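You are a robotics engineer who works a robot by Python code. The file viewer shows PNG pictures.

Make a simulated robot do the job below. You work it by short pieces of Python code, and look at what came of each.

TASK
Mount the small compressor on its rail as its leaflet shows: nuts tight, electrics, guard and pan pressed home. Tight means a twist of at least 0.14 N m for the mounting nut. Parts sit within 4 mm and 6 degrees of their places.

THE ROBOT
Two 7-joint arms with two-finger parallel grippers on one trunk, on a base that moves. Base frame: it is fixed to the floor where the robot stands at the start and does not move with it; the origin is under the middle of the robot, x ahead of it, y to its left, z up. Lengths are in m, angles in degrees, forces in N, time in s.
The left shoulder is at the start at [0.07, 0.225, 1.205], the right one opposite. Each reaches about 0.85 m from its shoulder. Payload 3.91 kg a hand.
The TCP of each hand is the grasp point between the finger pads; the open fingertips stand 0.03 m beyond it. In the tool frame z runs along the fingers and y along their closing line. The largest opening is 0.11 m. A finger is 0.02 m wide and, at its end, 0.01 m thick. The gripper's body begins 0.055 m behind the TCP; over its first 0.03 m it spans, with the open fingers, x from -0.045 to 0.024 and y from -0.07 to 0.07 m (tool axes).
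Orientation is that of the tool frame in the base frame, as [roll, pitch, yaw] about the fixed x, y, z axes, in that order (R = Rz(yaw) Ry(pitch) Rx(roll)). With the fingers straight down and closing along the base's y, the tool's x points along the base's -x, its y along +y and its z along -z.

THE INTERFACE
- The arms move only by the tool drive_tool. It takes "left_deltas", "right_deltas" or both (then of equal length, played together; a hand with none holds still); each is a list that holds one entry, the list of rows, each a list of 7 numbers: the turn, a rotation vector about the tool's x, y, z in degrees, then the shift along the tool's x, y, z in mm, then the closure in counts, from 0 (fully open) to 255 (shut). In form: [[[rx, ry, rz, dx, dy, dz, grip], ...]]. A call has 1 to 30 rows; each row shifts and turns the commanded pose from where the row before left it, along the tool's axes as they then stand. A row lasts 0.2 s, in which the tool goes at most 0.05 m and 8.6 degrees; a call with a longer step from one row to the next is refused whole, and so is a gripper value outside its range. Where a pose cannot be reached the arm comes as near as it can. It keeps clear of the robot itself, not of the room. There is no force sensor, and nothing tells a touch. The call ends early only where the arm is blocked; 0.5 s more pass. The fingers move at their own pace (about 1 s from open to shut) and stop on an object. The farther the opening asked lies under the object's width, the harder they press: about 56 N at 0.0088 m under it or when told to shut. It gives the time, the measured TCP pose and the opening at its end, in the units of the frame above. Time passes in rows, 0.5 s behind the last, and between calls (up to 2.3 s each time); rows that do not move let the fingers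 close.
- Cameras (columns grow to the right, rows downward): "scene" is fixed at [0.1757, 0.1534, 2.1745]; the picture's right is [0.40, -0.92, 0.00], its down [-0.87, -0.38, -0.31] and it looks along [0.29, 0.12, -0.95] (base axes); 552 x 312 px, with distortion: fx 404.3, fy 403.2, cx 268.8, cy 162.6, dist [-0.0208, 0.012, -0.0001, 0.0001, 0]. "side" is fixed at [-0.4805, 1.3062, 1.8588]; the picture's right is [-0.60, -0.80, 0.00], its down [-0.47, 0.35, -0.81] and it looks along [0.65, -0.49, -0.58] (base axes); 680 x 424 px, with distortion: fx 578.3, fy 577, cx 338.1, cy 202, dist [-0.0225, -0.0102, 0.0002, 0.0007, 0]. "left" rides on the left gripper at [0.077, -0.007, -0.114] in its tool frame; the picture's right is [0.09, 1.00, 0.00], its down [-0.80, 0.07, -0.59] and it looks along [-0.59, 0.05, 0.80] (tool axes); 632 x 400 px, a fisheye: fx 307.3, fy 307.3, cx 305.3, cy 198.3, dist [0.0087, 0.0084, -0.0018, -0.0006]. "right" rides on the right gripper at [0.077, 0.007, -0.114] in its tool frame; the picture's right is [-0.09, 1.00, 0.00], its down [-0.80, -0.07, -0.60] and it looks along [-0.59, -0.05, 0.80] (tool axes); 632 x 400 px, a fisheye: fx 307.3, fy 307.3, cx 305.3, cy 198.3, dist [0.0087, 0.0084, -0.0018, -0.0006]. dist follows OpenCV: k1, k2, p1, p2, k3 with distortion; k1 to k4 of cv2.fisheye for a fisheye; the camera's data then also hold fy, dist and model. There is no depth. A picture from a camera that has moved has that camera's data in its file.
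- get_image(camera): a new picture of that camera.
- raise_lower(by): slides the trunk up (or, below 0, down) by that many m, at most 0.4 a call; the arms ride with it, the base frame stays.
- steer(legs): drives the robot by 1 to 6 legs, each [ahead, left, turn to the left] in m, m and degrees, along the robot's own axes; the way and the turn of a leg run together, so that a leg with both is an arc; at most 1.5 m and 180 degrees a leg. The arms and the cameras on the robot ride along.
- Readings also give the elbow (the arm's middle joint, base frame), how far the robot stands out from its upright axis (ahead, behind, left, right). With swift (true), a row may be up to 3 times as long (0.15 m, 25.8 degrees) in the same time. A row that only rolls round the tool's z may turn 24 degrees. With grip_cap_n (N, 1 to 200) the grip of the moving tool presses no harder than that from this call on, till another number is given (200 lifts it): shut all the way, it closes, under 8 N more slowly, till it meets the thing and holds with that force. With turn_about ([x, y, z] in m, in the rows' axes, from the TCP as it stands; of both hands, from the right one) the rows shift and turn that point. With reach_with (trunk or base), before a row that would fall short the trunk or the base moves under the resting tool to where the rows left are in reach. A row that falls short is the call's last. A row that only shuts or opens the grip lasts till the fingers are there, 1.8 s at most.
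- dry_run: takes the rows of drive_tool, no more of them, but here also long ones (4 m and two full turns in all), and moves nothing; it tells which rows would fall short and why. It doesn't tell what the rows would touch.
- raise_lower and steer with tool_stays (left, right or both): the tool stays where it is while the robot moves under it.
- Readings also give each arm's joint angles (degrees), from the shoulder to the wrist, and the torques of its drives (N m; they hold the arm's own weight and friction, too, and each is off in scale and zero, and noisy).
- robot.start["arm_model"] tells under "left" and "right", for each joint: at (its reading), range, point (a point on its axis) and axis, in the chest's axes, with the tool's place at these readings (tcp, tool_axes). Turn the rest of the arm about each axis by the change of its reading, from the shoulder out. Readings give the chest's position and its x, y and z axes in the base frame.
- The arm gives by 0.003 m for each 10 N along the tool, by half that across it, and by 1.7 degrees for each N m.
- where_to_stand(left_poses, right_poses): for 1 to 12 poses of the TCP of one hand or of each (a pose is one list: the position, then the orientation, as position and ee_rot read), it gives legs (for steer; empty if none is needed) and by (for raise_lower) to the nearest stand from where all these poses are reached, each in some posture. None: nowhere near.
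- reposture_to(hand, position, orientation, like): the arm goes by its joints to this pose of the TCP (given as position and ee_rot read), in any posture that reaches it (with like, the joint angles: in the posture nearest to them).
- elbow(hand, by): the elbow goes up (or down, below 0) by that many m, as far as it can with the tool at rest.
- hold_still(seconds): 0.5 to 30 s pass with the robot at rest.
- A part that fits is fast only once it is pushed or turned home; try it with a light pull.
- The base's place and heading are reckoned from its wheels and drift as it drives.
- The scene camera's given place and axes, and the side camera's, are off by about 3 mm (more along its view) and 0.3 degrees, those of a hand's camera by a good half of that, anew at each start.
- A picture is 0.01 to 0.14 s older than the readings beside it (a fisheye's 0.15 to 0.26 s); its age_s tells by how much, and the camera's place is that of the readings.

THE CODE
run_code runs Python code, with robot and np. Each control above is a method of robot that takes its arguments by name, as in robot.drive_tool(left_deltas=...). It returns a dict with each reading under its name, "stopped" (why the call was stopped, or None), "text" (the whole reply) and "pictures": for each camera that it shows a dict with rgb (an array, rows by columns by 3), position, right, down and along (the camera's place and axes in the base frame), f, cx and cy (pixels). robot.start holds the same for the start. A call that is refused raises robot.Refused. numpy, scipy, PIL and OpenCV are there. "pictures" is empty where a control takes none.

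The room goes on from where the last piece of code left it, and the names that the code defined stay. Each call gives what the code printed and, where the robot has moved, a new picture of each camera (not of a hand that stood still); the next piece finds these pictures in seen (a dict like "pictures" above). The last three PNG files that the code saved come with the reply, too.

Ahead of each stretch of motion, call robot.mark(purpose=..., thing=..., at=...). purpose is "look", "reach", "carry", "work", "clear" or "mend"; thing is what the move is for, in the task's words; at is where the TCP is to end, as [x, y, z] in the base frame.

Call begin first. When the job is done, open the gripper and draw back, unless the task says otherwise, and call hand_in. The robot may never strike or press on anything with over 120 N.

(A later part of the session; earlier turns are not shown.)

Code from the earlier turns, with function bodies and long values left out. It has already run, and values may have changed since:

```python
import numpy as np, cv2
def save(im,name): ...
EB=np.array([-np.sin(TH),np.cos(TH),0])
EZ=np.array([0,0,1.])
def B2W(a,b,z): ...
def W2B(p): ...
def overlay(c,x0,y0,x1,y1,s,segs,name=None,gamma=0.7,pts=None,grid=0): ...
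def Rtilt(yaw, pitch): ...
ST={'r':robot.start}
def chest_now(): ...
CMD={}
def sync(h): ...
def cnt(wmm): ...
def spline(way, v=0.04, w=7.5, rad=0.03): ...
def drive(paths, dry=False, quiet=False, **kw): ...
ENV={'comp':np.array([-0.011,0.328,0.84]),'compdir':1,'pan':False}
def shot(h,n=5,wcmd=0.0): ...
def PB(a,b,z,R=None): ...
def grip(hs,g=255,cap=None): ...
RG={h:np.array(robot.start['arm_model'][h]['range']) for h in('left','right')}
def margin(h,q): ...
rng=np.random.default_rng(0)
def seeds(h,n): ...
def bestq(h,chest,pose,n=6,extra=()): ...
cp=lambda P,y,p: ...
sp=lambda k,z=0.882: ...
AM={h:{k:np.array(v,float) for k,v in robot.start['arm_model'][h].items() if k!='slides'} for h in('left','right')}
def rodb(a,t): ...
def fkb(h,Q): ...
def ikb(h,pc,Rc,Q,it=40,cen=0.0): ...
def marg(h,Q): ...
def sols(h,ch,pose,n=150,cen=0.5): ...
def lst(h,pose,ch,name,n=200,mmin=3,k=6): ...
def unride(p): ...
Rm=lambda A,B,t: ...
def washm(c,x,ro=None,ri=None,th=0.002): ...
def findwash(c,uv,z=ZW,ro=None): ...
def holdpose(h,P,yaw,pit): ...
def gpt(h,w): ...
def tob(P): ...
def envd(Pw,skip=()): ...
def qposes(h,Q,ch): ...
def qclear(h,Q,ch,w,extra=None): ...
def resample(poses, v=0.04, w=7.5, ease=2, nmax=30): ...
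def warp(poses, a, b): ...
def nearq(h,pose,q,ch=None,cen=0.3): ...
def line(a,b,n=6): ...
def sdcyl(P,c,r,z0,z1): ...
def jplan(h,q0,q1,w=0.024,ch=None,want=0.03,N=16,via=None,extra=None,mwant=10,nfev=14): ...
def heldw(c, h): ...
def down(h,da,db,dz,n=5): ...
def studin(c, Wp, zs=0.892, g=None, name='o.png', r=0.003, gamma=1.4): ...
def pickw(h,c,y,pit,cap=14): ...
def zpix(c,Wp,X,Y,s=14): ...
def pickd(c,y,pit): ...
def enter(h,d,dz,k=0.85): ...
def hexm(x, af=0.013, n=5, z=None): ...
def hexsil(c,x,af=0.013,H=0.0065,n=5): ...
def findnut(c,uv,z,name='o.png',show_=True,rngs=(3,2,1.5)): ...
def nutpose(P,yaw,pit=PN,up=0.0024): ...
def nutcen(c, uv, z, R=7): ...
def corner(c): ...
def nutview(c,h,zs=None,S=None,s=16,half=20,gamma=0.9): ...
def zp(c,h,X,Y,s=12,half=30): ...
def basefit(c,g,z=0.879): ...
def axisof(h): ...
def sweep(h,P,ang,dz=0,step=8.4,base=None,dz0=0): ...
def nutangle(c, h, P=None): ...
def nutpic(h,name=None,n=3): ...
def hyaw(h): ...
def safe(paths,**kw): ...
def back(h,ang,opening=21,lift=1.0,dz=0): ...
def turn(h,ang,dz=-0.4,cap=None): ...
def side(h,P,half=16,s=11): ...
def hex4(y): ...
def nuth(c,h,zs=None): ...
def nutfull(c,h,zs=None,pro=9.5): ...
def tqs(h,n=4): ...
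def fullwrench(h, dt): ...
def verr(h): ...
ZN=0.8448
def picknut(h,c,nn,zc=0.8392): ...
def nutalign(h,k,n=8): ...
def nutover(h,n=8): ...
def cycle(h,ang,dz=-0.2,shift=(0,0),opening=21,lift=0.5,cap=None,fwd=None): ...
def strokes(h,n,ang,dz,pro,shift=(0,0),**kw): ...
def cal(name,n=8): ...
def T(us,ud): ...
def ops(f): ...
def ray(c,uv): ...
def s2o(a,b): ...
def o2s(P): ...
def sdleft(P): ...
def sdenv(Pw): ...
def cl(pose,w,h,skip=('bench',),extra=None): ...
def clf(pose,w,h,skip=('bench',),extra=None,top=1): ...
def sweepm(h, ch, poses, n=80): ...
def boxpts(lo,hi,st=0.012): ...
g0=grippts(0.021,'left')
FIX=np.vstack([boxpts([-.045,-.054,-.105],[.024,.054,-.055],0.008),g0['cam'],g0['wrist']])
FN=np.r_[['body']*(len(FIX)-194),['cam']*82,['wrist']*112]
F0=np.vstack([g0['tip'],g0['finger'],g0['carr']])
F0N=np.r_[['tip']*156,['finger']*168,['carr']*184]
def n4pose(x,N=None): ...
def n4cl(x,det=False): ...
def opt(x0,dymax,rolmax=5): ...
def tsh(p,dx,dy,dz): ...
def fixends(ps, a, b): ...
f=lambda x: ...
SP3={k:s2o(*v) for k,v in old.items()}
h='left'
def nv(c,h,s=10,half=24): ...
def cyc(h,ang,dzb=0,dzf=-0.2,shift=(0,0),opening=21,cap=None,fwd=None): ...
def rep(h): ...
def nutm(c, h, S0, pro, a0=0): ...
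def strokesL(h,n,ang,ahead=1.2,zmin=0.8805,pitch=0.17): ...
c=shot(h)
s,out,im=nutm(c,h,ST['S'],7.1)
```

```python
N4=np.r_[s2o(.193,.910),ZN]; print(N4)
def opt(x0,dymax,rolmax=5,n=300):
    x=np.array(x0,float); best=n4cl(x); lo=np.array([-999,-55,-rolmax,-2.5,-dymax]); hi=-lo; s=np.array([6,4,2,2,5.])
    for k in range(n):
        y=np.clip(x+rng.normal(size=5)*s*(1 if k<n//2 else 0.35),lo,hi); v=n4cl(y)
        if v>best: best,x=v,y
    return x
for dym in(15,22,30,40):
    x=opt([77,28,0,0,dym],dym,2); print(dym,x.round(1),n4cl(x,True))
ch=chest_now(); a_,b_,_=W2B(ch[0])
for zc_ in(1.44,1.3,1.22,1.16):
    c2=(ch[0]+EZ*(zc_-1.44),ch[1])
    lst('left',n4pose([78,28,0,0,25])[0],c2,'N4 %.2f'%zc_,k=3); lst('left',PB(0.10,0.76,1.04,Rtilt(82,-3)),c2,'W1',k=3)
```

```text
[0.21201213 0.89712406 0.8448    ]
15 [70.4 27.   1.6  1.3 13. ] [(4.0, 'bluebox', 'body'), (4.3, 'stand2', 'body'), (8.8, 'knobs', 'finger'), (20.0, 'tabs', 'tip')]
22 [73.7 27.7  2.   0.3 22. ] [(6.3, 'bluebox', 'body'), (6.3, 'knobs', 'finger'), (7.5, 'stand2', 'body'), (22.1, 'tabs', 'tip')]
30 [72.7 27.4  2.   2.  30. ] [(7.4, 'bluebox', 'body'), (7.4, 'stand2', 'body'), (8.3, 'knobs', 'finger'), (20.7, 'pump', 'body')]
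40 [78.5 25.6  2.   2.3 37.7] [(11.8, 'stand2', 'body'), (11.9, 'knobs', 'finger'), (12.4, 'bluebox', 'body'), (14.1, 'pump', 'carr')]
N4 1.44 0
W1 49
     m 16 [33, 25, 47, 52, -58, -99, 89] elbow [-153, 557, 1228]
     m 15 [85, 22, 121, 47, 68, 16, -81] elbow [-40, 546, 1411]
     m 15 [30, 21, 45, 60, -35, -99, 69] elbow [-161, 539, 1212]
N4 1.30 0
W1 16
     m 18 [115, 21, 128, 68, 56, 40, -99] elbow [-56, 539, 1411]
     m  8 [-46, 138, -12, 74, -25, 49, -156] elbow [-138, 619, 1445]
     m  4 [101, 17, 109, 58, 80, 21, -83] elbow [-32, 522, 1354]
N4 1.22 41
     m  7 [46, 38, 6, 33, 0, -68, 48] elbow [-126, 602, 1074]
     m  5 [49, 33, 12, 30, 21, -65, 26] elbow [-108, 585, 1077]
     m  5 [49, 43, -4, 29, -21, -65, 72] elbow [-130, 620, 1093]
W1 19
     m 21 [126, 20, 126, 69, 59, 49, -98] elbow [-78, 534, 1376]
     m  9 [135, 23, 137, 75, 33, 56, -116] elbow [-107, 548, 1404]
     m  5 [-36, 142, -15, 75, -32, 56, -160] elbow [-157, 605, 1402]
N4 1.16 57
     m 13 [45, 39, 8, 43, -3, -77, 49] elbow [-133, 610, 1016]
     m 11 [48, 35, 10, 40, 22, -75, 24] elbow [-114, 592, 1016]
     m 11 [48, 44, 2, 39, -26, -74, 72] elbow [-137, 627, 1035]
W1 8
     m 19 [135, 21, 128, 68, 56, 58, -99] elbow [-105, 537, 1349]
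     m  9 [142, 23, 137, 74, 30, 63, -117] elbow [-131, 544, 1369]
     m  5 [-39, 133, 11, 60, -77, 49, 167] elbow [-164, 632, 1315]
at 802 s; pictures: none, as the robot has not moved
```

```python
X4=[78.5,25.6,1,2,38]; P4=n4pose(X4)[0]; print(n4cl(X4,True), W2B(P4[0]))
for db in(0,0.08,0.16):
    for zc_ in(1.36,1.28,1.2):
        c2=(ch[0]+EZ*(zc_-1.44)+EB*db,ch[1]); lst('left',P4,c2,'N4 db %.2f z %.2f'%(db,zc_),k=5,n=250)
ENV['nostud']='FL'
yaws=np.arange(-150,70,10); print('      ',' '.join('%4d'%y for y in yaws))
for pit in(26,35,45):
    for z in (0.8835,0.908):
        R_=[clf(nutpose(np.r_[SP3['FL'],z],y,pit),0.021,'left',skip=('straps','bench'),top=2)[0] for y in yaws]
        print('%4d  '%pit,' '.join('%4d'%x[0] for x in R_))
```

```text
[(11.4, 'bluebox', 'body'), (11.7, 'knobs', 'finger'), (12.2, 'stand2', 'body'), (14.8, 'pump', 'carr')] [0.17277346 0.89736644 0.87159286]
N4 db 0.00 z 1.36 0
N4 db 0.00 z 1.28 0
N4 db 0.00 z 1.20 66
     m 12 [42, 37, 13, 41, 1, -74, 44] elbow [-137, 603, 1043]
     m 10 [44, 43, 6, 38, -23, -71, 69] elbow [-144, 624, 1060]
     m 10 [47, 33, 17, 37, 26, -70, 18] elbow [-114, 585, 1048]
     m  8 [93, 30, 138, 37, 26, 34, -109] elbow [-56, 578, 1201]
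     m  5 [53, 48, -12, 28, -42, -61, 91] elbow [-137, 639, 1097]
N4 db 0.08 z 1.36 28
     m  6 [36, 30, 3, 30, -1, -57, 60] elbow [-141, 649, 1167]
     m  4 [39, 25, 14, 28, 16, -54, 38] elbow [-125, 629, 1166]
     m  4 [39, 36, -11, 27, -19, -53, 84] elbow [-138, 669, 1186]
N4 db 0.08 z 1.28 118
     m 18 [29, 30, 11, 52, 0, -73, 55] elbow [-166, 653, 1070]
     m 17 [30, 36, 6, 50, -20, -71, 77] elbow [-171, 675, 1084]
     m 17 [32, 25, 14, 49, 22, -71, 32] elbow [-149, 630, 1067]
     m 16 [85, 15, 130, 48, 29, 21, -93] elbow [-27, 591, 1245]
     m 13 [40, 20, 22, 43, 42, -62, 7] elbow [-117, 607, 1081]
N4 db 0.08 z 1.20 105
     m 25 [30, 34, 14, 62, -15, -84, 66] elbow [-170, 668, 1000]
     m 23 [95, 11, 123, 58, 36, 20, -94] elbow [-18, 569, 1218]
     m 22 [33, 38, 11, 58, -39, -81, 89] elbow [-167, 687, 1019]
     m 22 [36, 27, 11, 57, 40, -81, 15] elbow [-139, 636, 999]
     m 18 [31, 30, 13, 62, 12, -84, 41] elbow [-162, 653, 993]
N4 db 0.16 z 1.36 109
     m 18 [24, 26, 1, 52, 0, -68, 69] elbow [-180, 710, 1127]
     m 18 [26, 20, 7, 50, 19, -66, 47] elbow [-169, 683, 1120]
     m 17 [26, 32, -7, 50, -20, -66, 91] elbow [-179, 735, 1143]
     m 16 [74, 4, 125, 48, 29, 15, -77] elbow [-26, 617, 1271]
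     m 15 [32, 38, -21, 45, -37, -59, 114] elbow [-165, 758, 1171]
N4 db 0.16 z 1.28 129
     m 27 [22, 27, 6, 67, -1, -80, 65] elbow [-193, 716, 1044]
     m 26 [23, 32, 4, 65, -25, -79, 89] elbow [-192, 736, 1057]
     m 25 [27, 19, 7, 62, 39, -76, 25] elbow [-165, 680, 1041]
     m 23 [28, 38, -4, 59, -49, -73, 115] elbow [-179, 762, 1085]
     m 21 [86, -1, 122, 63, 33, 13, -83] elbow [-11, 587, 1251]
N4 db 0.16 z 1.20 93
     m 25 [29, 32, 13, 69, -54, -90, 107] elbow [-169, 739, 993]
     m 23 [25, 29, 13, 74, -30, -91, 86] elbow [-181, 728, 977]
     m 23 [24, 28, 10, 76, -8, -92, 67] elbow [-187, 723, 971]
     m 19 [99, -3, 124, 73, 33, 17, -92] elbow [-11, 576, 1238]
     m 15 [69, -7, 74, 64, 68, -13, -58] elbow [-27, 558, 1103]
       -150 -140 -130 -120 -110 -100  -90  -80  -70  -60  -50  -40  -30  -20  -10    0   10   20   30   40   50   60
  26    -13  -10  -10   -6   -1   -2   -3   -3   -3    5   13   21   21   12    4   -2   -7  -10  -11  -14  -19  -27
  26     -2   -3   -3   -1    1    3    7   11   15   19   22   20   17   15   14   12    8    5    1   -5  -12  -22
  35    -11   -7   -2   -1    0   -2   -3    1   10   19   27   25   23   21   18    9    2   -4   -8  -13  -18  -27
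  35     -3   -2   -2    0    1    6   11   16   20   23   23   20   17   15   14   13   13   10    3   -3  -12  -23
  45     -8   -3   -1   -2   -2    0    9   18   26   28   28   26   23   21   19   19   13    4   -3  -10  -18  -27
  45     -3   -2    0    1    6   11   16   18   22   24   24   21   18   16   14   14   14   13    6   -2  -12  -24
at 802 s; pictures: none, as the robot has not moved
```

```python
for dym in(30,38,44):
  for x0 in([262,-28,0,0,-dym],[250,-32,0,0,-dym],[275,-25,0,0,-dym]):
    x=opt(x0,dym,3,240); print(dym,x.round(1),n4cl(x,True))
print(RG['left'])
```

```text
30 [267.5 -25.8   3.    2.5 -21.7] [(-3.5, 'bluebox', 'body'), (-3.3, 'stand2', 'cam'), (-1.6, 'knobs', 'tip'), (28.4, 'tabs', 'tip')]
30 [215.  -36.2  -1.3  -1.7  -1.9] [(1.6, 'pump', 'body'), (1.7, 'bluebox', 'body'), (1.8, 'stand2', 'body'), (12.3, 'tabs', 'tip')]
30 [267.  -26.5  -3.    2.1 -30. ] [(-2.9, 'stand2', 'cam'), (-2.8, 'bluebox', 'body'), (-1.2, 'knobs', 'finger'), (29.1, 'tabs', 'tip')]
38 [241.3 -33.6  -2.6   1.6 -30.2] [(-1.6, 'stand2', 'cam'), (-1.5, 'pump', 'body'), (-1.2, 'bluebox', 'body'), (20.8, 'tabs', 'tip')]
38 [221.6 -35.2   0.3  -0.4 -12.2] [(1.2, 'stand2', 'body'), (1.4, 'bluebox', 'body'), (1.4, 'pump', 'body'), (13.6, 'tabs', 'tip')]
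38 [279.8 -20.2  -3.   -0.8 -38. ] [(-0.8, 'stand2', 'cam'), (-0.7, 'knobs', 'tip'), (-0.6, 'bluebox', 'body'), (21.5, 'pump', 'finger')]
44 [296.2  -4.8  -3.    2.5 -44. ] [(11.9, 'knobs', 'tip'), (12.4, 'bluebox', 'body'), (12.5, 'stand2', 'cam'), (15.1, 'pump', 'carr')]
44 [246.4 -33.4  -1.5   2.2 -38. ] [(-2.0, 'bluebox', 'body'), (-1.7, 'pump', 'body'), (-0.4, 'stand2', 'cam'), (21.8, 'tabs', 'tip')]
44 [296.8  -4.4  -2.9   2.5 -44. ] [(12.0, 'knobs', 'tip'), (12.1, 'stand2', 'body'), (12.4, 'bluebox', 'body'), (15.4, 'pump', 'carr')]
[[ -66.  170.]
 [ -23.  147.]
 [-147.  147.]
 [   2.  144.]
 [ -84.   84.]
 [-115.  115.]
 [-172.  172.]]
at 802 s; pictures: none, as the robot has not moved
```

```python
TIPS=np.vstack([g0['tip'],g0['finger']])
def n4cl(x,det=False):
    pose,w,Pe=n4pose(x); F=F0.copy(); F[:,1]+=np.sign(F[:,1])*(w-0.021)/2; X=[FIX,F]; N=[FN,F0N]
    for u in(0.75,0.5,0.25):
        G=TIPS[::2].copy(); G[:,1]+=np.sign(G[:,1])*(w-0.021)/2*u; X.append(G); N.append(['closing']*len(G))
    X=np.vstack(X); N=np.concatenate(N)
    P=tob(pose[0]+X@pose[1].T); d=sdleft(P); d['wall']=s2o(0.266,0.9)[0]-P[:,0]; d['tabs']=np.minimum(d['tabs'],sdleft(Pe[None]-[0,0,0.002])['tabs'][0]-0.008)+0.006
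    out=sorted((round(float(v.min())*1000,1),e,str(N[v.argmin()])) for e,v in d.items() if e in('bluebox','stand2','pump','knobs','wall','tabs','tray'))
    return out[:4] if det else out[0][0]
for dym in(30,38,44):
  for x0 in([78,26,0,0,dym],[82,14,0,0,dym],[70,18,0,0,dym]):
    x=opt(x0,dym,1.5,200); print(dym,x.round(1),n4cl(x,True))
```

```text
30 [72.1 27.4  0.8  1.  30. ] [(6.7, 'bluebox', 'body'), (6.8, 'stand2', 'body'), (6.9, 'knobs', 'closing'), (20.6, 'tabs', 'tip')]
30 [73.7 28.1 -1.5 -2.5 30. ] [(6.9, 'bluebox', 'cam'), (7.1, 'stand2', 'body'), (8.2, 'knobs', 'closing'), (23.7, 'tabs', 'tip')]
30 [74.2 28.4  1.5 -1.9 30. ] [(7.3, 'knobs', 'closing'), (7.3, 'stand2', 'body'), (8.1, 'bluebox', 'body'), (23.1, 'pump', 'body')]
38 [72.2 26.1 -1.5  2.5 30.8] [(6.6, 'bluebox', 'body'), (6.8, 'knobs', 'closing'), (6.9, 'stand2', 'body'), (19.1, 'tabs', 'tip')]
38 [73.4 26.3  1.5  1.5 29.8] [(6.5, 'knobs', 'closing'), (6.5, 'stand2', 'body'), (9.4, 'bluebox', 'body'), (21.1, 'tabs', 'tip')]
38 [73.4 29.2  1.5 -1.7 36.7] [(7.9, 'knobs', 'closing'), (8.0, 'bluebox', 'body'), (8.2, 'stand2', 'body'), (14.8, 'pump', 'carr')]
44 [73.7 26.6 -1.5  0.4 36.8] [(7.2, 'knobs', 'closing'), (7.5, 'stand2', 'body'), (9.0, 'bluebox', 'body'), (18.7, 'pump', 'carr')]
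44 [72.6 27.9 -1.5 -0.8 40.5] [(7.8, 'stand2', 'body'), (7.9, 'knobs', 'closing'), (8.7, 'bluebox', 'body'), (11.1, 'pump', 'carr')]
44 [74.3 28.3  1.2 -1.5 37. ] [(7.2, 'knobs', 'closing'), (8.1, 'stand2', 'body'), (9.4, 'bluebox', 'body'), (15.1, 'pump', 'carr')]
at 802 s; pictures: none, as the robot has not moved
```

```python
FLp=np.r_[SP3['FL'],0.8835]
K={'place':[nutpose(np.r_[SP3['FL'],0.9],-35,28)],'pos45':[nutpose(FLp,y,45) for y in(-88,-70,-52,-35,-18,0,17)],'neg':[nutpose(FLp,y,-48) for y in(60,80,100,120,140,160,180)],'neg2':[nutpose(FLp,y,-48) for y in(70,90,110,130,150,170,190)]}
for db in(0,0.08):
    for zc_ in(1.44,1.36,1.28,1.2):
        c2=(ch[0]+EZ*(zc_-1.44)+EB*db,ch[1]); print(db,zc_)
        for k,v in K.items():
            m,q=sweepm('left',c2,v,100); print('     ',k,round(m),None if q is None else [x.astype(int).tolist() for x in q])
```

```text
0 1.44
      place 42 [[25, 19, -87, 96, -8, -61, 63], [25, 19, -87, 96, -8, -61, 63], [25, 19, -87, 96, -8, -61, 63]]
      pos45 13 [[46, 26, -105, 88, -15, -6, 42], [45, 14, -125, 92, 28, -53, 71], [30, -10, -121, 64, 58, -89, 75]]
      neg 12 [[61, 12, -120, 70, -23, 27, -147], [41, 26, -114, 93, 14, -26, -128], [23, -3, -116, 69, 72, -68, -132]]
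      neg2 12 [[59, 17, -118, 77, -18, 18, -142], [43, 21, -121, 93, 24, -36, -122], [27, -10, -123, 62, 72, -82, -121]]
0 1.36
      place 37 [[33, 18, -81, 107, -43, -69, 94], [33, 18, -81, 107, -43, -69, 94], [33, 18, -81, 107, -43, -69, 94]]
      pos45 12 [[65, 28, -116, 103, -13, -10, 57], [70, 7, -134, 109, 2, -65, 111], [40, -1, -110, 89, 6, -103, 116]]
      neg 15 [[69, 19, -114, 86, -29, 22, -143], [55, 29, -119, 109, 10, -36, -119], [50, -4, -132, 92, 54, -96, -102]]
      neg2 13 [[66, 24, -112, 92, -25, 13, -138], [54, 25, -123, 109, 20, -46, -116], [48, -6, -126, 88, 42, -102, -89]]
0 1.28
      place 27 [[8, 9, -54, 117, -45, -87, 67], [8, 9, -54, 117, -45, -87, 67], [8, 9, -54, 117, -45, -87, 67]]
      pos45 3 [[66, 35, -104, 115, -27, -14, 62], [63, 20, -114, 121, -9, -71, 99], [42, 1, -101, 101, 1, -112, 113]]
      neg 12 [[78, 24, -112, 99, -32, 21, -135], [74, 28, -124, 122, 2, -43, -101], [53, 4, -115, 109, 13, -103, -78]]
      neg2 6 [[76, 29, -111, 104, -27, 12, -129], [74, 23, -127, 123, 6, -54, -94], [47, 2, -108, 104, 5, -109, -69]]
0 1.2
      place 3 [[10, 7, -61, 126, -2, -100, 30], [10, 7, -61, 126, -2, -100, 30], [10, 7, -61, 126, -2, -100, 30]]
      pos45 -99 [[56, 36, -78, 123, -50, -17, 68], [37, 20, -75, 128, -59, -80, 111], [36, -1, -87, 110, -15, -115, 114]]
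      neg 3 [[62, 28, -77, 104, -63, 12, -139], [23, 32, -61, 131, -41, -53, -118], [49, 6, -100, 118, 0, -112, -80]]
      neg2 -99 [[78, 33, -98, 113, -39, 11, -123], [68, 30, -102, 132, -29, -58, -79], [38, 2, -90, 112, -19, -115, -65]]
0.08 1.44
      place 27 [[25, 4, -87, 83, -6, -63, 61], [25, 4, -87, 83, -6, -63, 61], [25, 4, -87, 83, -6, -63, 61]]
      pos45 -99 [[33, 14, -85, 77, -26, -13, 30], [21, 6, -98, 79, 31, -46, 40], [16, -23, -108, 35, 61, -73, 62]]
      neg 7 [[60, -1, -120, 59, -22, 27, -142], [45, 10, -118, 84, 12, -31, -118], [25, -16, -118, 55, 52, -74, -113]]
      neg2 1 [[57, 4, -116, 66, -19, 17, -138], [41, 8, -118, 83, 19, -40, -117], [24, -22, -118, 46, 49, -80, -104]]
0.08 1.36
      place 28 [[23, 5, -78, 96, -15, -75, 62], [23, 5, -78, 96, -15, -75, 62], [23, 5, -78, 96, -15, -75, 62]]
      pos45 6 [[54, 17, -103, 94, -22, -15, 54], [52, 4, -117, 97, 6, -66, 88], [37, -17, -110, 70, 17, -100, 104]]
      neg 12 [[71, 4, -120, 77, -22, 23, -132], [71, 3, -133, 100, 7, -42, -88], [43, -11, -116, 81, 12, -93, -76]]
      neg2 7 [[65, 11, -111, 83, -25, 11, -133], [53, 11, -119, 99, 11, -51, -107], [40, -16, -117, 73, 27, -98, -84]]
0.08 1.28
      place 23 [[18, 0, -66, 105, -28, -87, 63], [18, 0, -66, 105, -28, -87, 63], [18, 0, -66, 105, -28, -87, 63]]
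      pos45 5 [[60, 20, -97, 105, -32, -19, 64], [53, 8, -104, 108, -17, -74, 98], [39, -14, -100, 84, 0, -110, 112]]
      neg 13 [[75, 11, -107, 88, -34, 19, -132], [63, 16, -111, 112, -10, -47, -99], [46, -8, -107, 93, 2, -102, -75]]
      neg2 7 [[72, 15, -106, 95, -30, 9, -125], [63, 12, -112, 112, -8, -58, -91], [42, -12, -103, 87, -2, -108, -68]]
0.08 1.2
      place 3 [[19, -4, -68, 112, -1, -100, 36], [19, -4, -68, 112, -1, -100, 36], [19, -4, -68, 112, -1, -100, 36]]
      pos45 -99 [[52, 19, -74, 112, -55, -25, 68], [39, 6, -80, 115, -44, -84, 99], [39, -15, -90, 92, -8, -115, 110]]
      neg 5 [[64, 14, -79, 93, -61, 9, -137], [30, 17, -70, 120, -36, -59, -117], [46, -8, -98, 102, -1, -110, -81]]
      neg2 -99 [[84, 17, -105, 104, -31, 11, -114], [75, 8, -103, 119, -43, -58, -56], [36, -13, -87, 95, -27, -115, -60]]
at 802 s; pictures: none, as the robot has not moved
```

```python
W0=PB(0.0,0.47,1.02,Rtilt(84,-20))
robot.mark(purpose='clear',thing='mounting nut',at=W0[0].round(4).tolist())
grip([h],cnt(22)); sync(h); cB=shot(h); ENV['nostud']='BL'
save(nv(cB,h,12,26),'a.png')
p1=tsh(CMD[h],0,0,-42); p2=PB(0.03,0.24,0.975,Rtilt(92,-48))
path=spline([CMD[h],p1,p2,W0]); print(len(path))
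for p in path: print((W2B(p[0])*1000).round(),clf(p,0.03,h,top=2,skip=('bench','straps')))
print(drive({h:(path,cnt(30))},dry=True)['text'])
```

```text
left abz [ 57.9 110.2 905. ] err [-5.5 -5.2 -4. ] [-0.28  0.4  -0.07] w 21.8 q [47, 18, -100, 62, -13, 23, -142] tq [13.3, -0.97, 6.37, 4.2, 1.04, 0.59, -0.06]
12
[ 58. 120. 911.] [(np.float64(13.0), 'stand', 'body'), (np.float64(22.7), 'leaflet', 'wrist')]
[ 55. 149. 928.] [(np.float64(15.3), 'stand', 'body'), (np.float64(23.6), 'leaflet', 'body')]
[ 47. 181. 945.] [(np.float64(23.4), 'stand', 'body'), (np.float64(31.5), 'leaflet', 'body')]
[ 38. 213. 961.] [(np.float64(33.2), 'stand', 'body'), (np.float64(41.2), 'leaflet', 'body')]
[ 30. 246. 975.] [(np.float64(41.6), 'stand', 'body'), (np.float64(49.6), 'leaflet', 'body')]
[ 25. 282. 983.] [(np.float64(46.2), 'stand', 'body'), (np.float64(54.2), 'leaflet', 'body')]
[ 20. 318. 990.] [(np.float64(50.3), 'stand', 'body'), (np.float64(58.8), 'leaflet', 'body')]
[ 15. 354. 997.] [(np.float64(65.0), 'stand', 'body'), (np.float64(72.5), 'leaflet', 'body')]
[  10.  390. 1004.] [(np.float64(83.1), 'stand', 'finger'), (np.float64(86.4), 'leaflet', 'body')]
[   6.  427. 1012.] [(np.float64(95.8), 'stand', 'finger'), (np.float64(104.6), 'leaflet', 'body')]
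[   1.  459. 1018.] [(np.float64(115.2), 'stand', 'finger'), (np.float64(120.9), 'blue0', 'tip')]
[  -0.  470. 1020.] [(np.float64(121.7), 'blue0', 'tip'), (np.float64(121.7), 'knobs', 'tip')]
dry: every row is in reach
every row is in reach
at 803 s; pictures: scene, left, side, a.png
```

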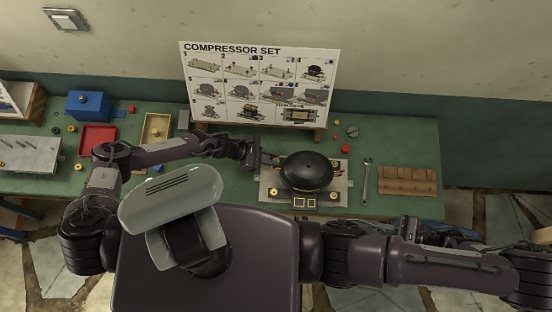

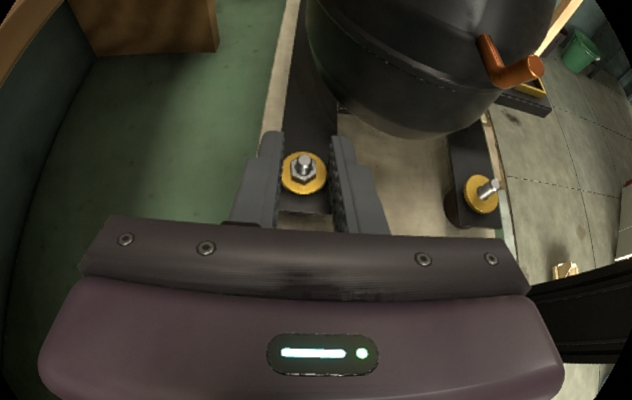

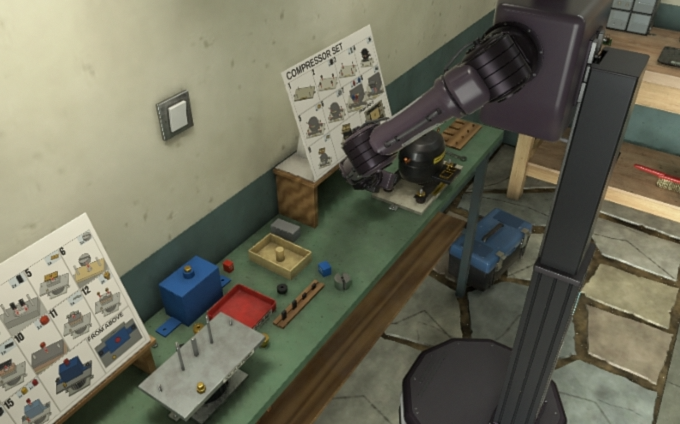

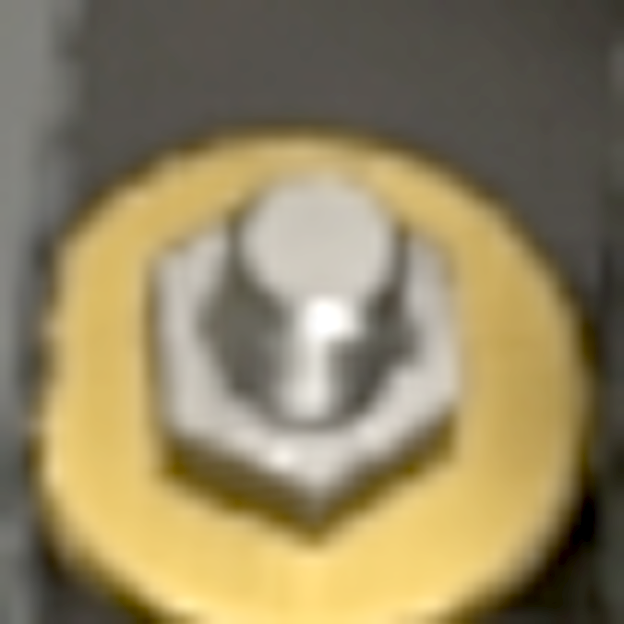

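```python
W0=PB(0.03,0.49,1.03,Rtilt(84,-17)); path=spline([CMD[h],p1,p2,W0])
robot.mark(purpose='reach',thing='mounting nut',at=P4[0].round(4).tolist())
safe({h:(path,[cnt(22)]*2+[cnt(60)]*(len(path)-2))}); ENV['nostud']=None
cW0=shot(h,n=8); save(cW0['rgb'].astype(np.uint8) if False else cv2.resize(np.clip(cW0['rgb'],0,255).astype(np.uint8),None,fx=2.5,fy=2.5,interpolation=cv2.INTER_CUBIC),'a.png')
```

```text
dry: every row is in reach
left abz [  28.2  488.7 1030.5] err [-1.8 -1.3  0.5] [-0.23  0.   -0.23] w 60.0 q [76, 69, -103, 102, -58, 6, -155] tq [10.39, 1.98, 7.73, 1.29, 0.32, 0.09, -0.01]
at 807 s; pictures: scene, left, side, a.png
```

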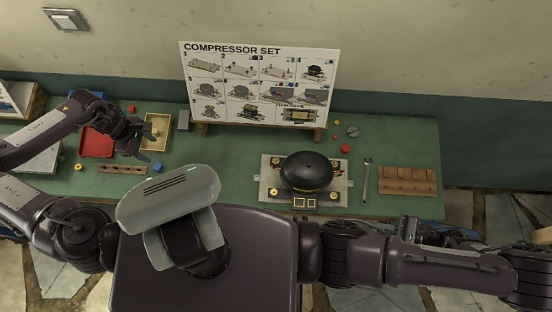

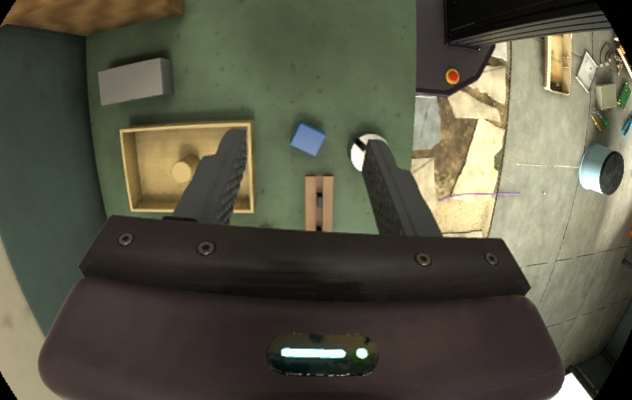

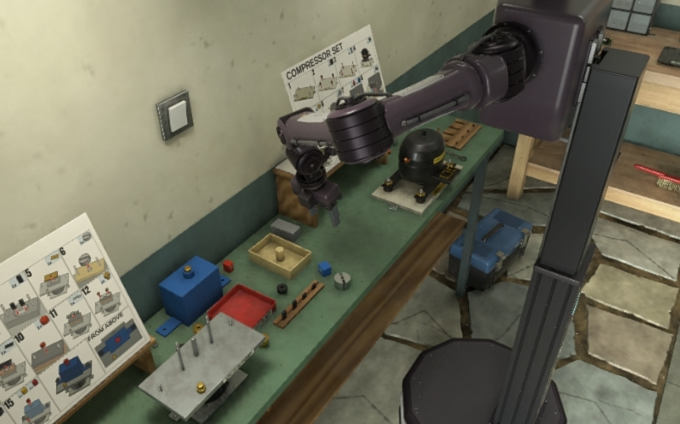

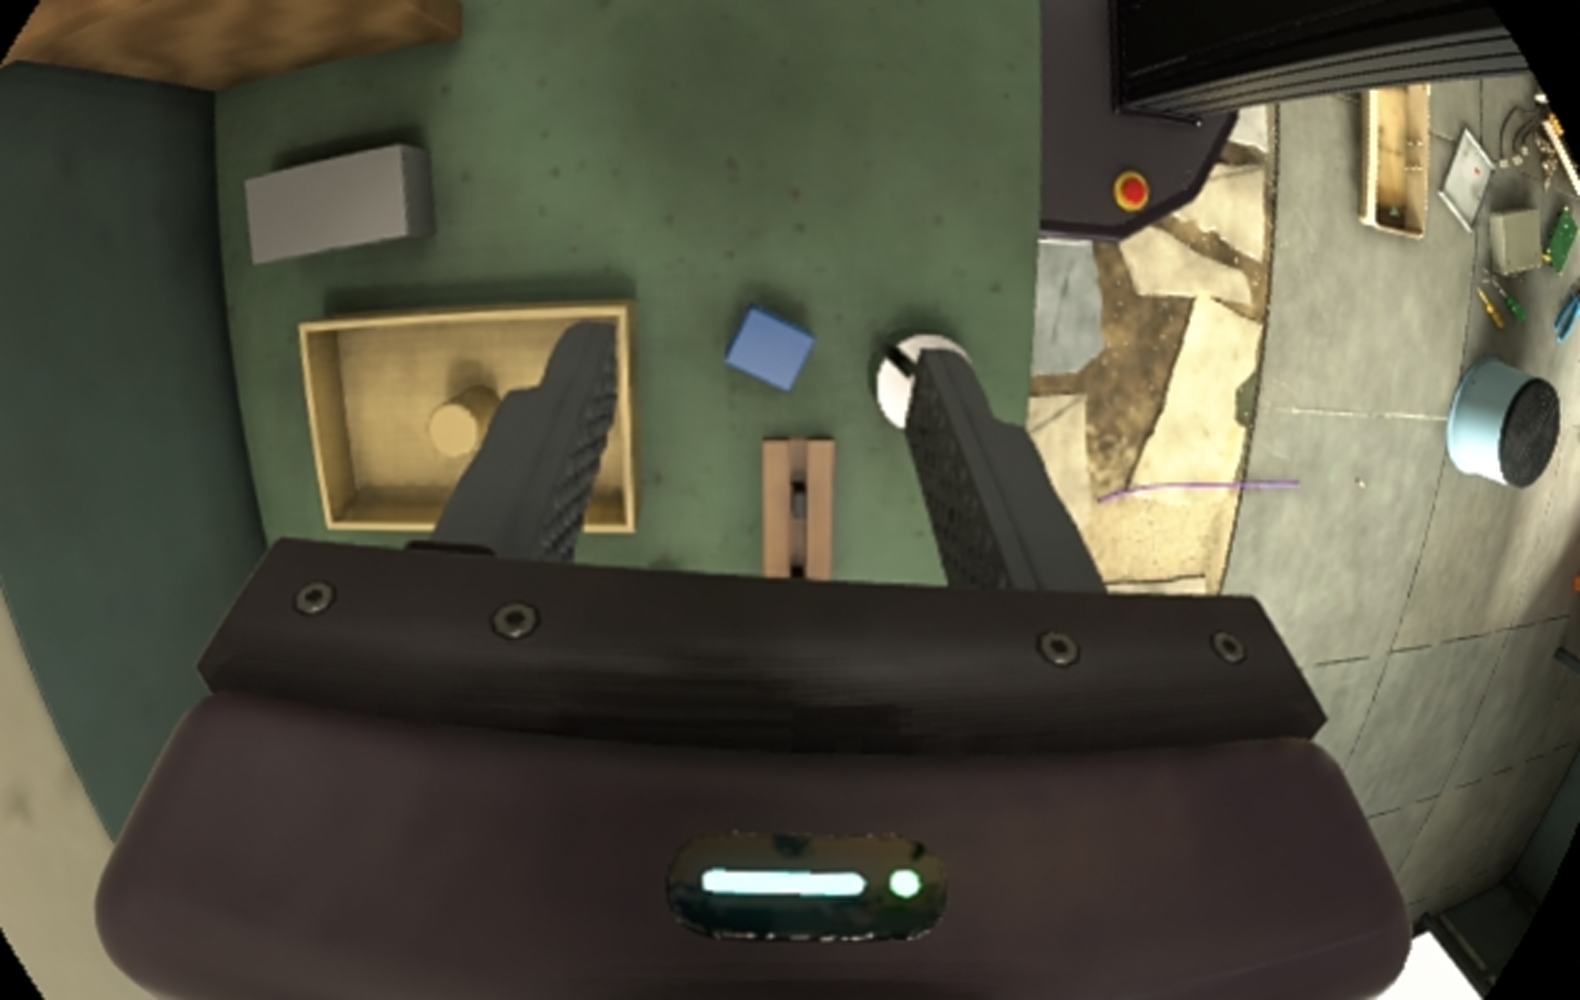

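```python
cs=cal('scene',12); cd=cal('side',12)
def o2w(P):
    # odometry point -> the fixed cameras' frame
    S=o2s(tob(np.atleast_2d(P))); return np.array([B2W(*s) for s in S])
def boxsegs(pose,lo,hi,col):
    C=np.array([[x,y,z] for x in(lo[0],hi[0]) for y in(lo[1],hi[1]) for z in(lo[2],hi[2])]); W=o2w(pose[0]+C@pose[1].T)
    return [(W[[i,j]],col) for i in range(8) for j in range(i) if bin(i^j).count('1')==1]
po=cW0['tool']
sg=boxsegs(po,[-.045,-.054,-.105],[.024,.054,-.055],(255,0,0))+boxsegs(po,[.06,-.025,-.15],[.108,.011,-.102],(0,255,255))+boxsegs(po,[-.01,.03,0],[.01,.04,.03],(255,255,0))+boxsegs(po,[-.01,-.04,0],[.01,-.03,.03],(255,255,0))
a=overlay(cd,270,125,360,235,9,[],gamma=0.5); b=overlay(cd,270,125,360,235,9,sg,gamma=0.5); save(np.hstack([a,b]),'a.png')
a=overlay(cs,90,95,170,175,11,[],gamma=0.5); b=overlay(cs,90,95,170,175,11,sg,gamma=0.5); save(np.hstack([a,b]),'b.png')
```

```text
at 807 s; pictures: a.png, b.png
```

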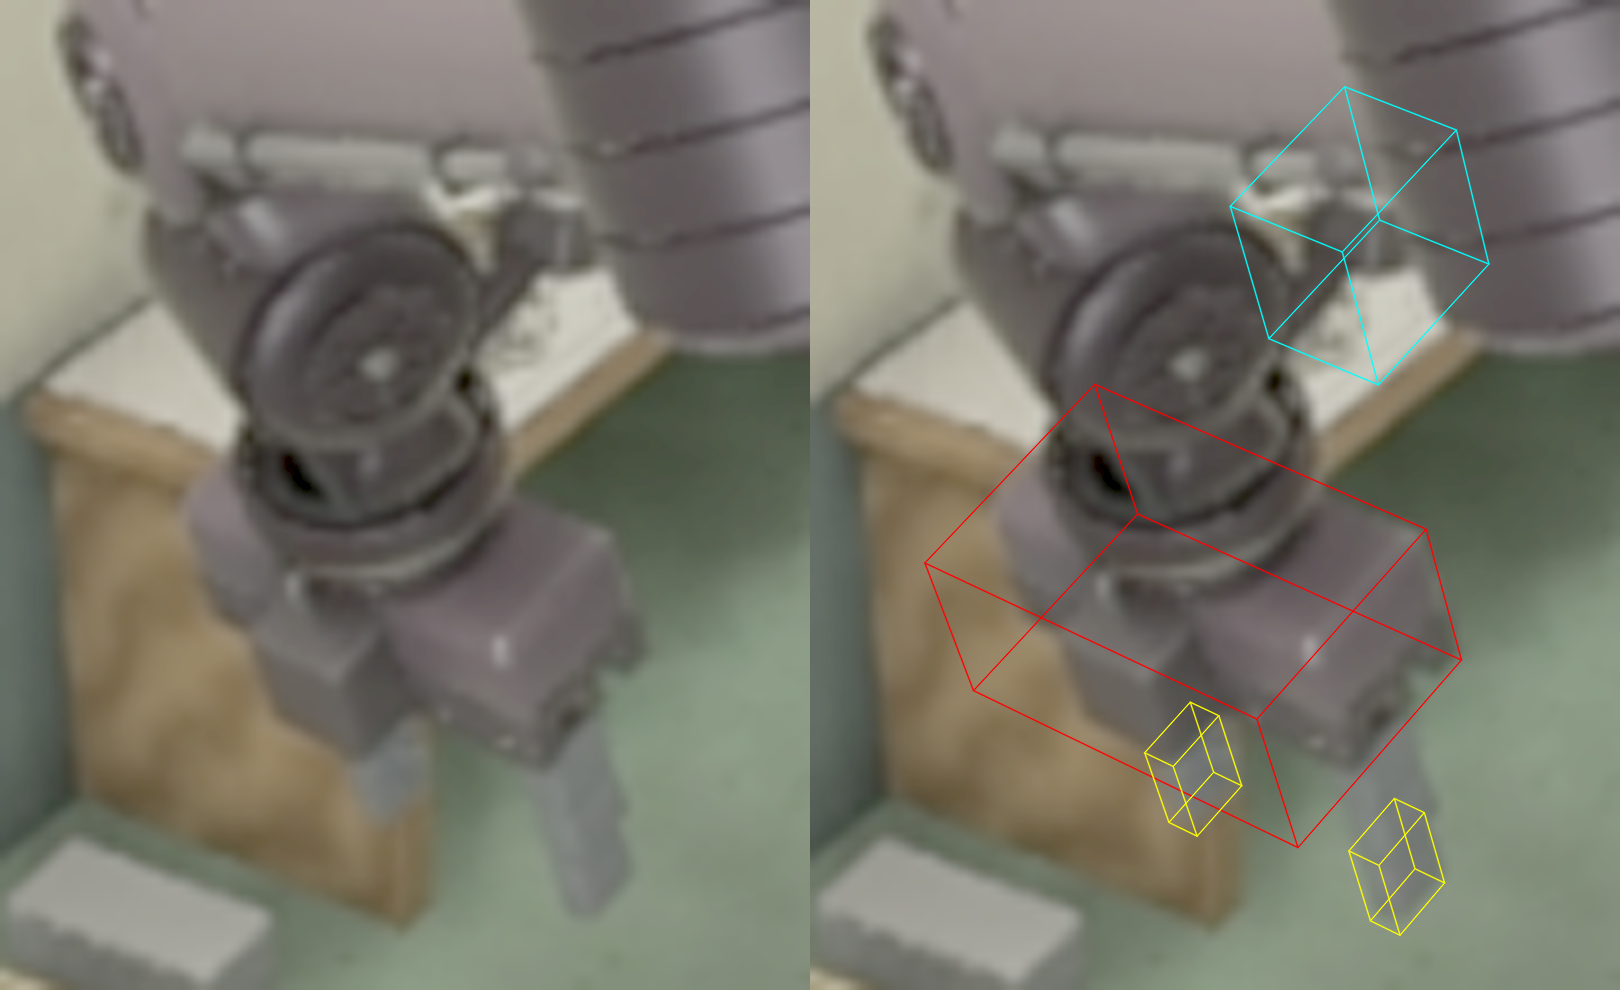

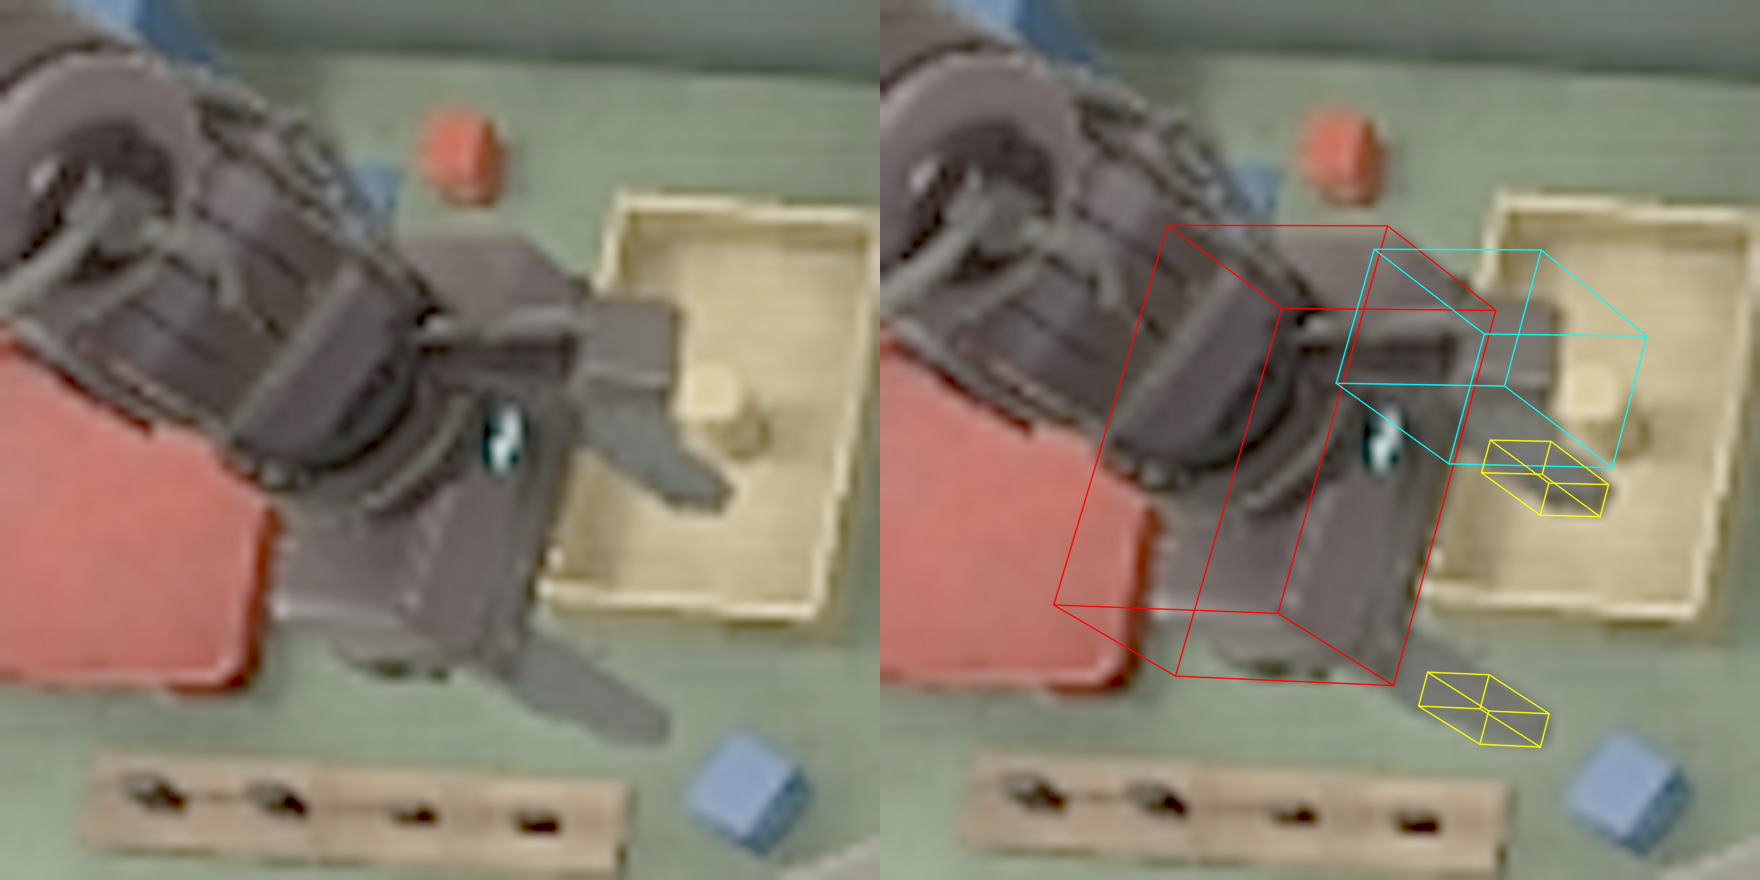

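```python
def ring(pose,z,r,col): t=np.radians(np.arange(0,361,10)); return [(o2w(pose[0]+np.c_[r*np.cos(t),r*np.sin(t),0*t+z]@pose[1].T),col)]
po2=(po[0]+EZ*0.002,po[1])
sg=boxsegs(po2,[-.021,-.052,-.105],[.021,.052,-.062],(255,0,0))+boxsegs(po2,[-.045,-.015,-.105],[-.021,.015,-.068],(0,255,0))+boxsegs(po2,[.066,-.019,-.138],[.094,.005,-.110],(0,255,255))+boxsegs(po2,[-.01,.03,0],[.01,.04,.03],(255,255,0))
sg+=ring(po2,-0.115,0.034,(255,0,255))+ring(po2,-0.135,0.036,(255,0,255))
a=overlay(cd,270,125,360,235,9,[],gamma=0.5); b=overlay(cd,270,125,360,235,9,sg,gamma=0.5); save(np.hstack([a,b]),'a.png')
a=overlay(cs,90,95,170,175,11,[],gamma=0.5); b=overlay(cs,90,95,170,175,11,sg,gamma=0.5); save(np.hstack([a,b]),'b.png')
print(AM['left']['point'].round(3),AM['left']['axis'].round(2),AM['left']['tcp']); p,R,P,A=fkb('left',np.array([ST['r']['left_joint angles']])); print(((P[0]-p[0])@R[0]).round(3),(A[0]@R[0]).round(2))
```

```text
[[0.067 0.153 0.001]
 [0.067 0.223 0.001]
 [0.047 0.276 0.071]
 [0.02  0.398 0.241]
 [0.298 0.331 0.241]
 [0.321 0.39  0.2  ]
 [0.321 0.39  0.145]] [[ 0.   -1.   -0.  ]
 [ 0.96 -0.    0.27]
 [ 0.22 -0.59 -0.78]
 [ 0.2   0.81 -0.55]
 [-0.2  -0.52 -0.83]
 [-0.93  0.36 -0.  ]
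 [-0.   -0.    1.  ]] [0.3215 0.3898 0.0097]
[[ 0.284  0.323 -0.342]
 [ 0.217  0.33  -0.362]
 [ 0.132  0.307 -0.38 ]
 [-0.064  0.237 -0.412]
 [ 0.007  0.003 -0.265]
 [ 0.     0.    -0.19 ]
 [-0.     0.    -0.135]] [[ 0.95 -0.1   0.29]
 [ 0.26 -0.24 -0.93]
 [ 0.95  0.25  0.2 ]
 [-0.3   0.44  0.85]
 [ 0.9   0.42  0.1 ]
 [-0.42  0.91  0.  ]
 [ 0.    0.   -1.  ]]
at 807 s; pictures: a.png, b.png
```

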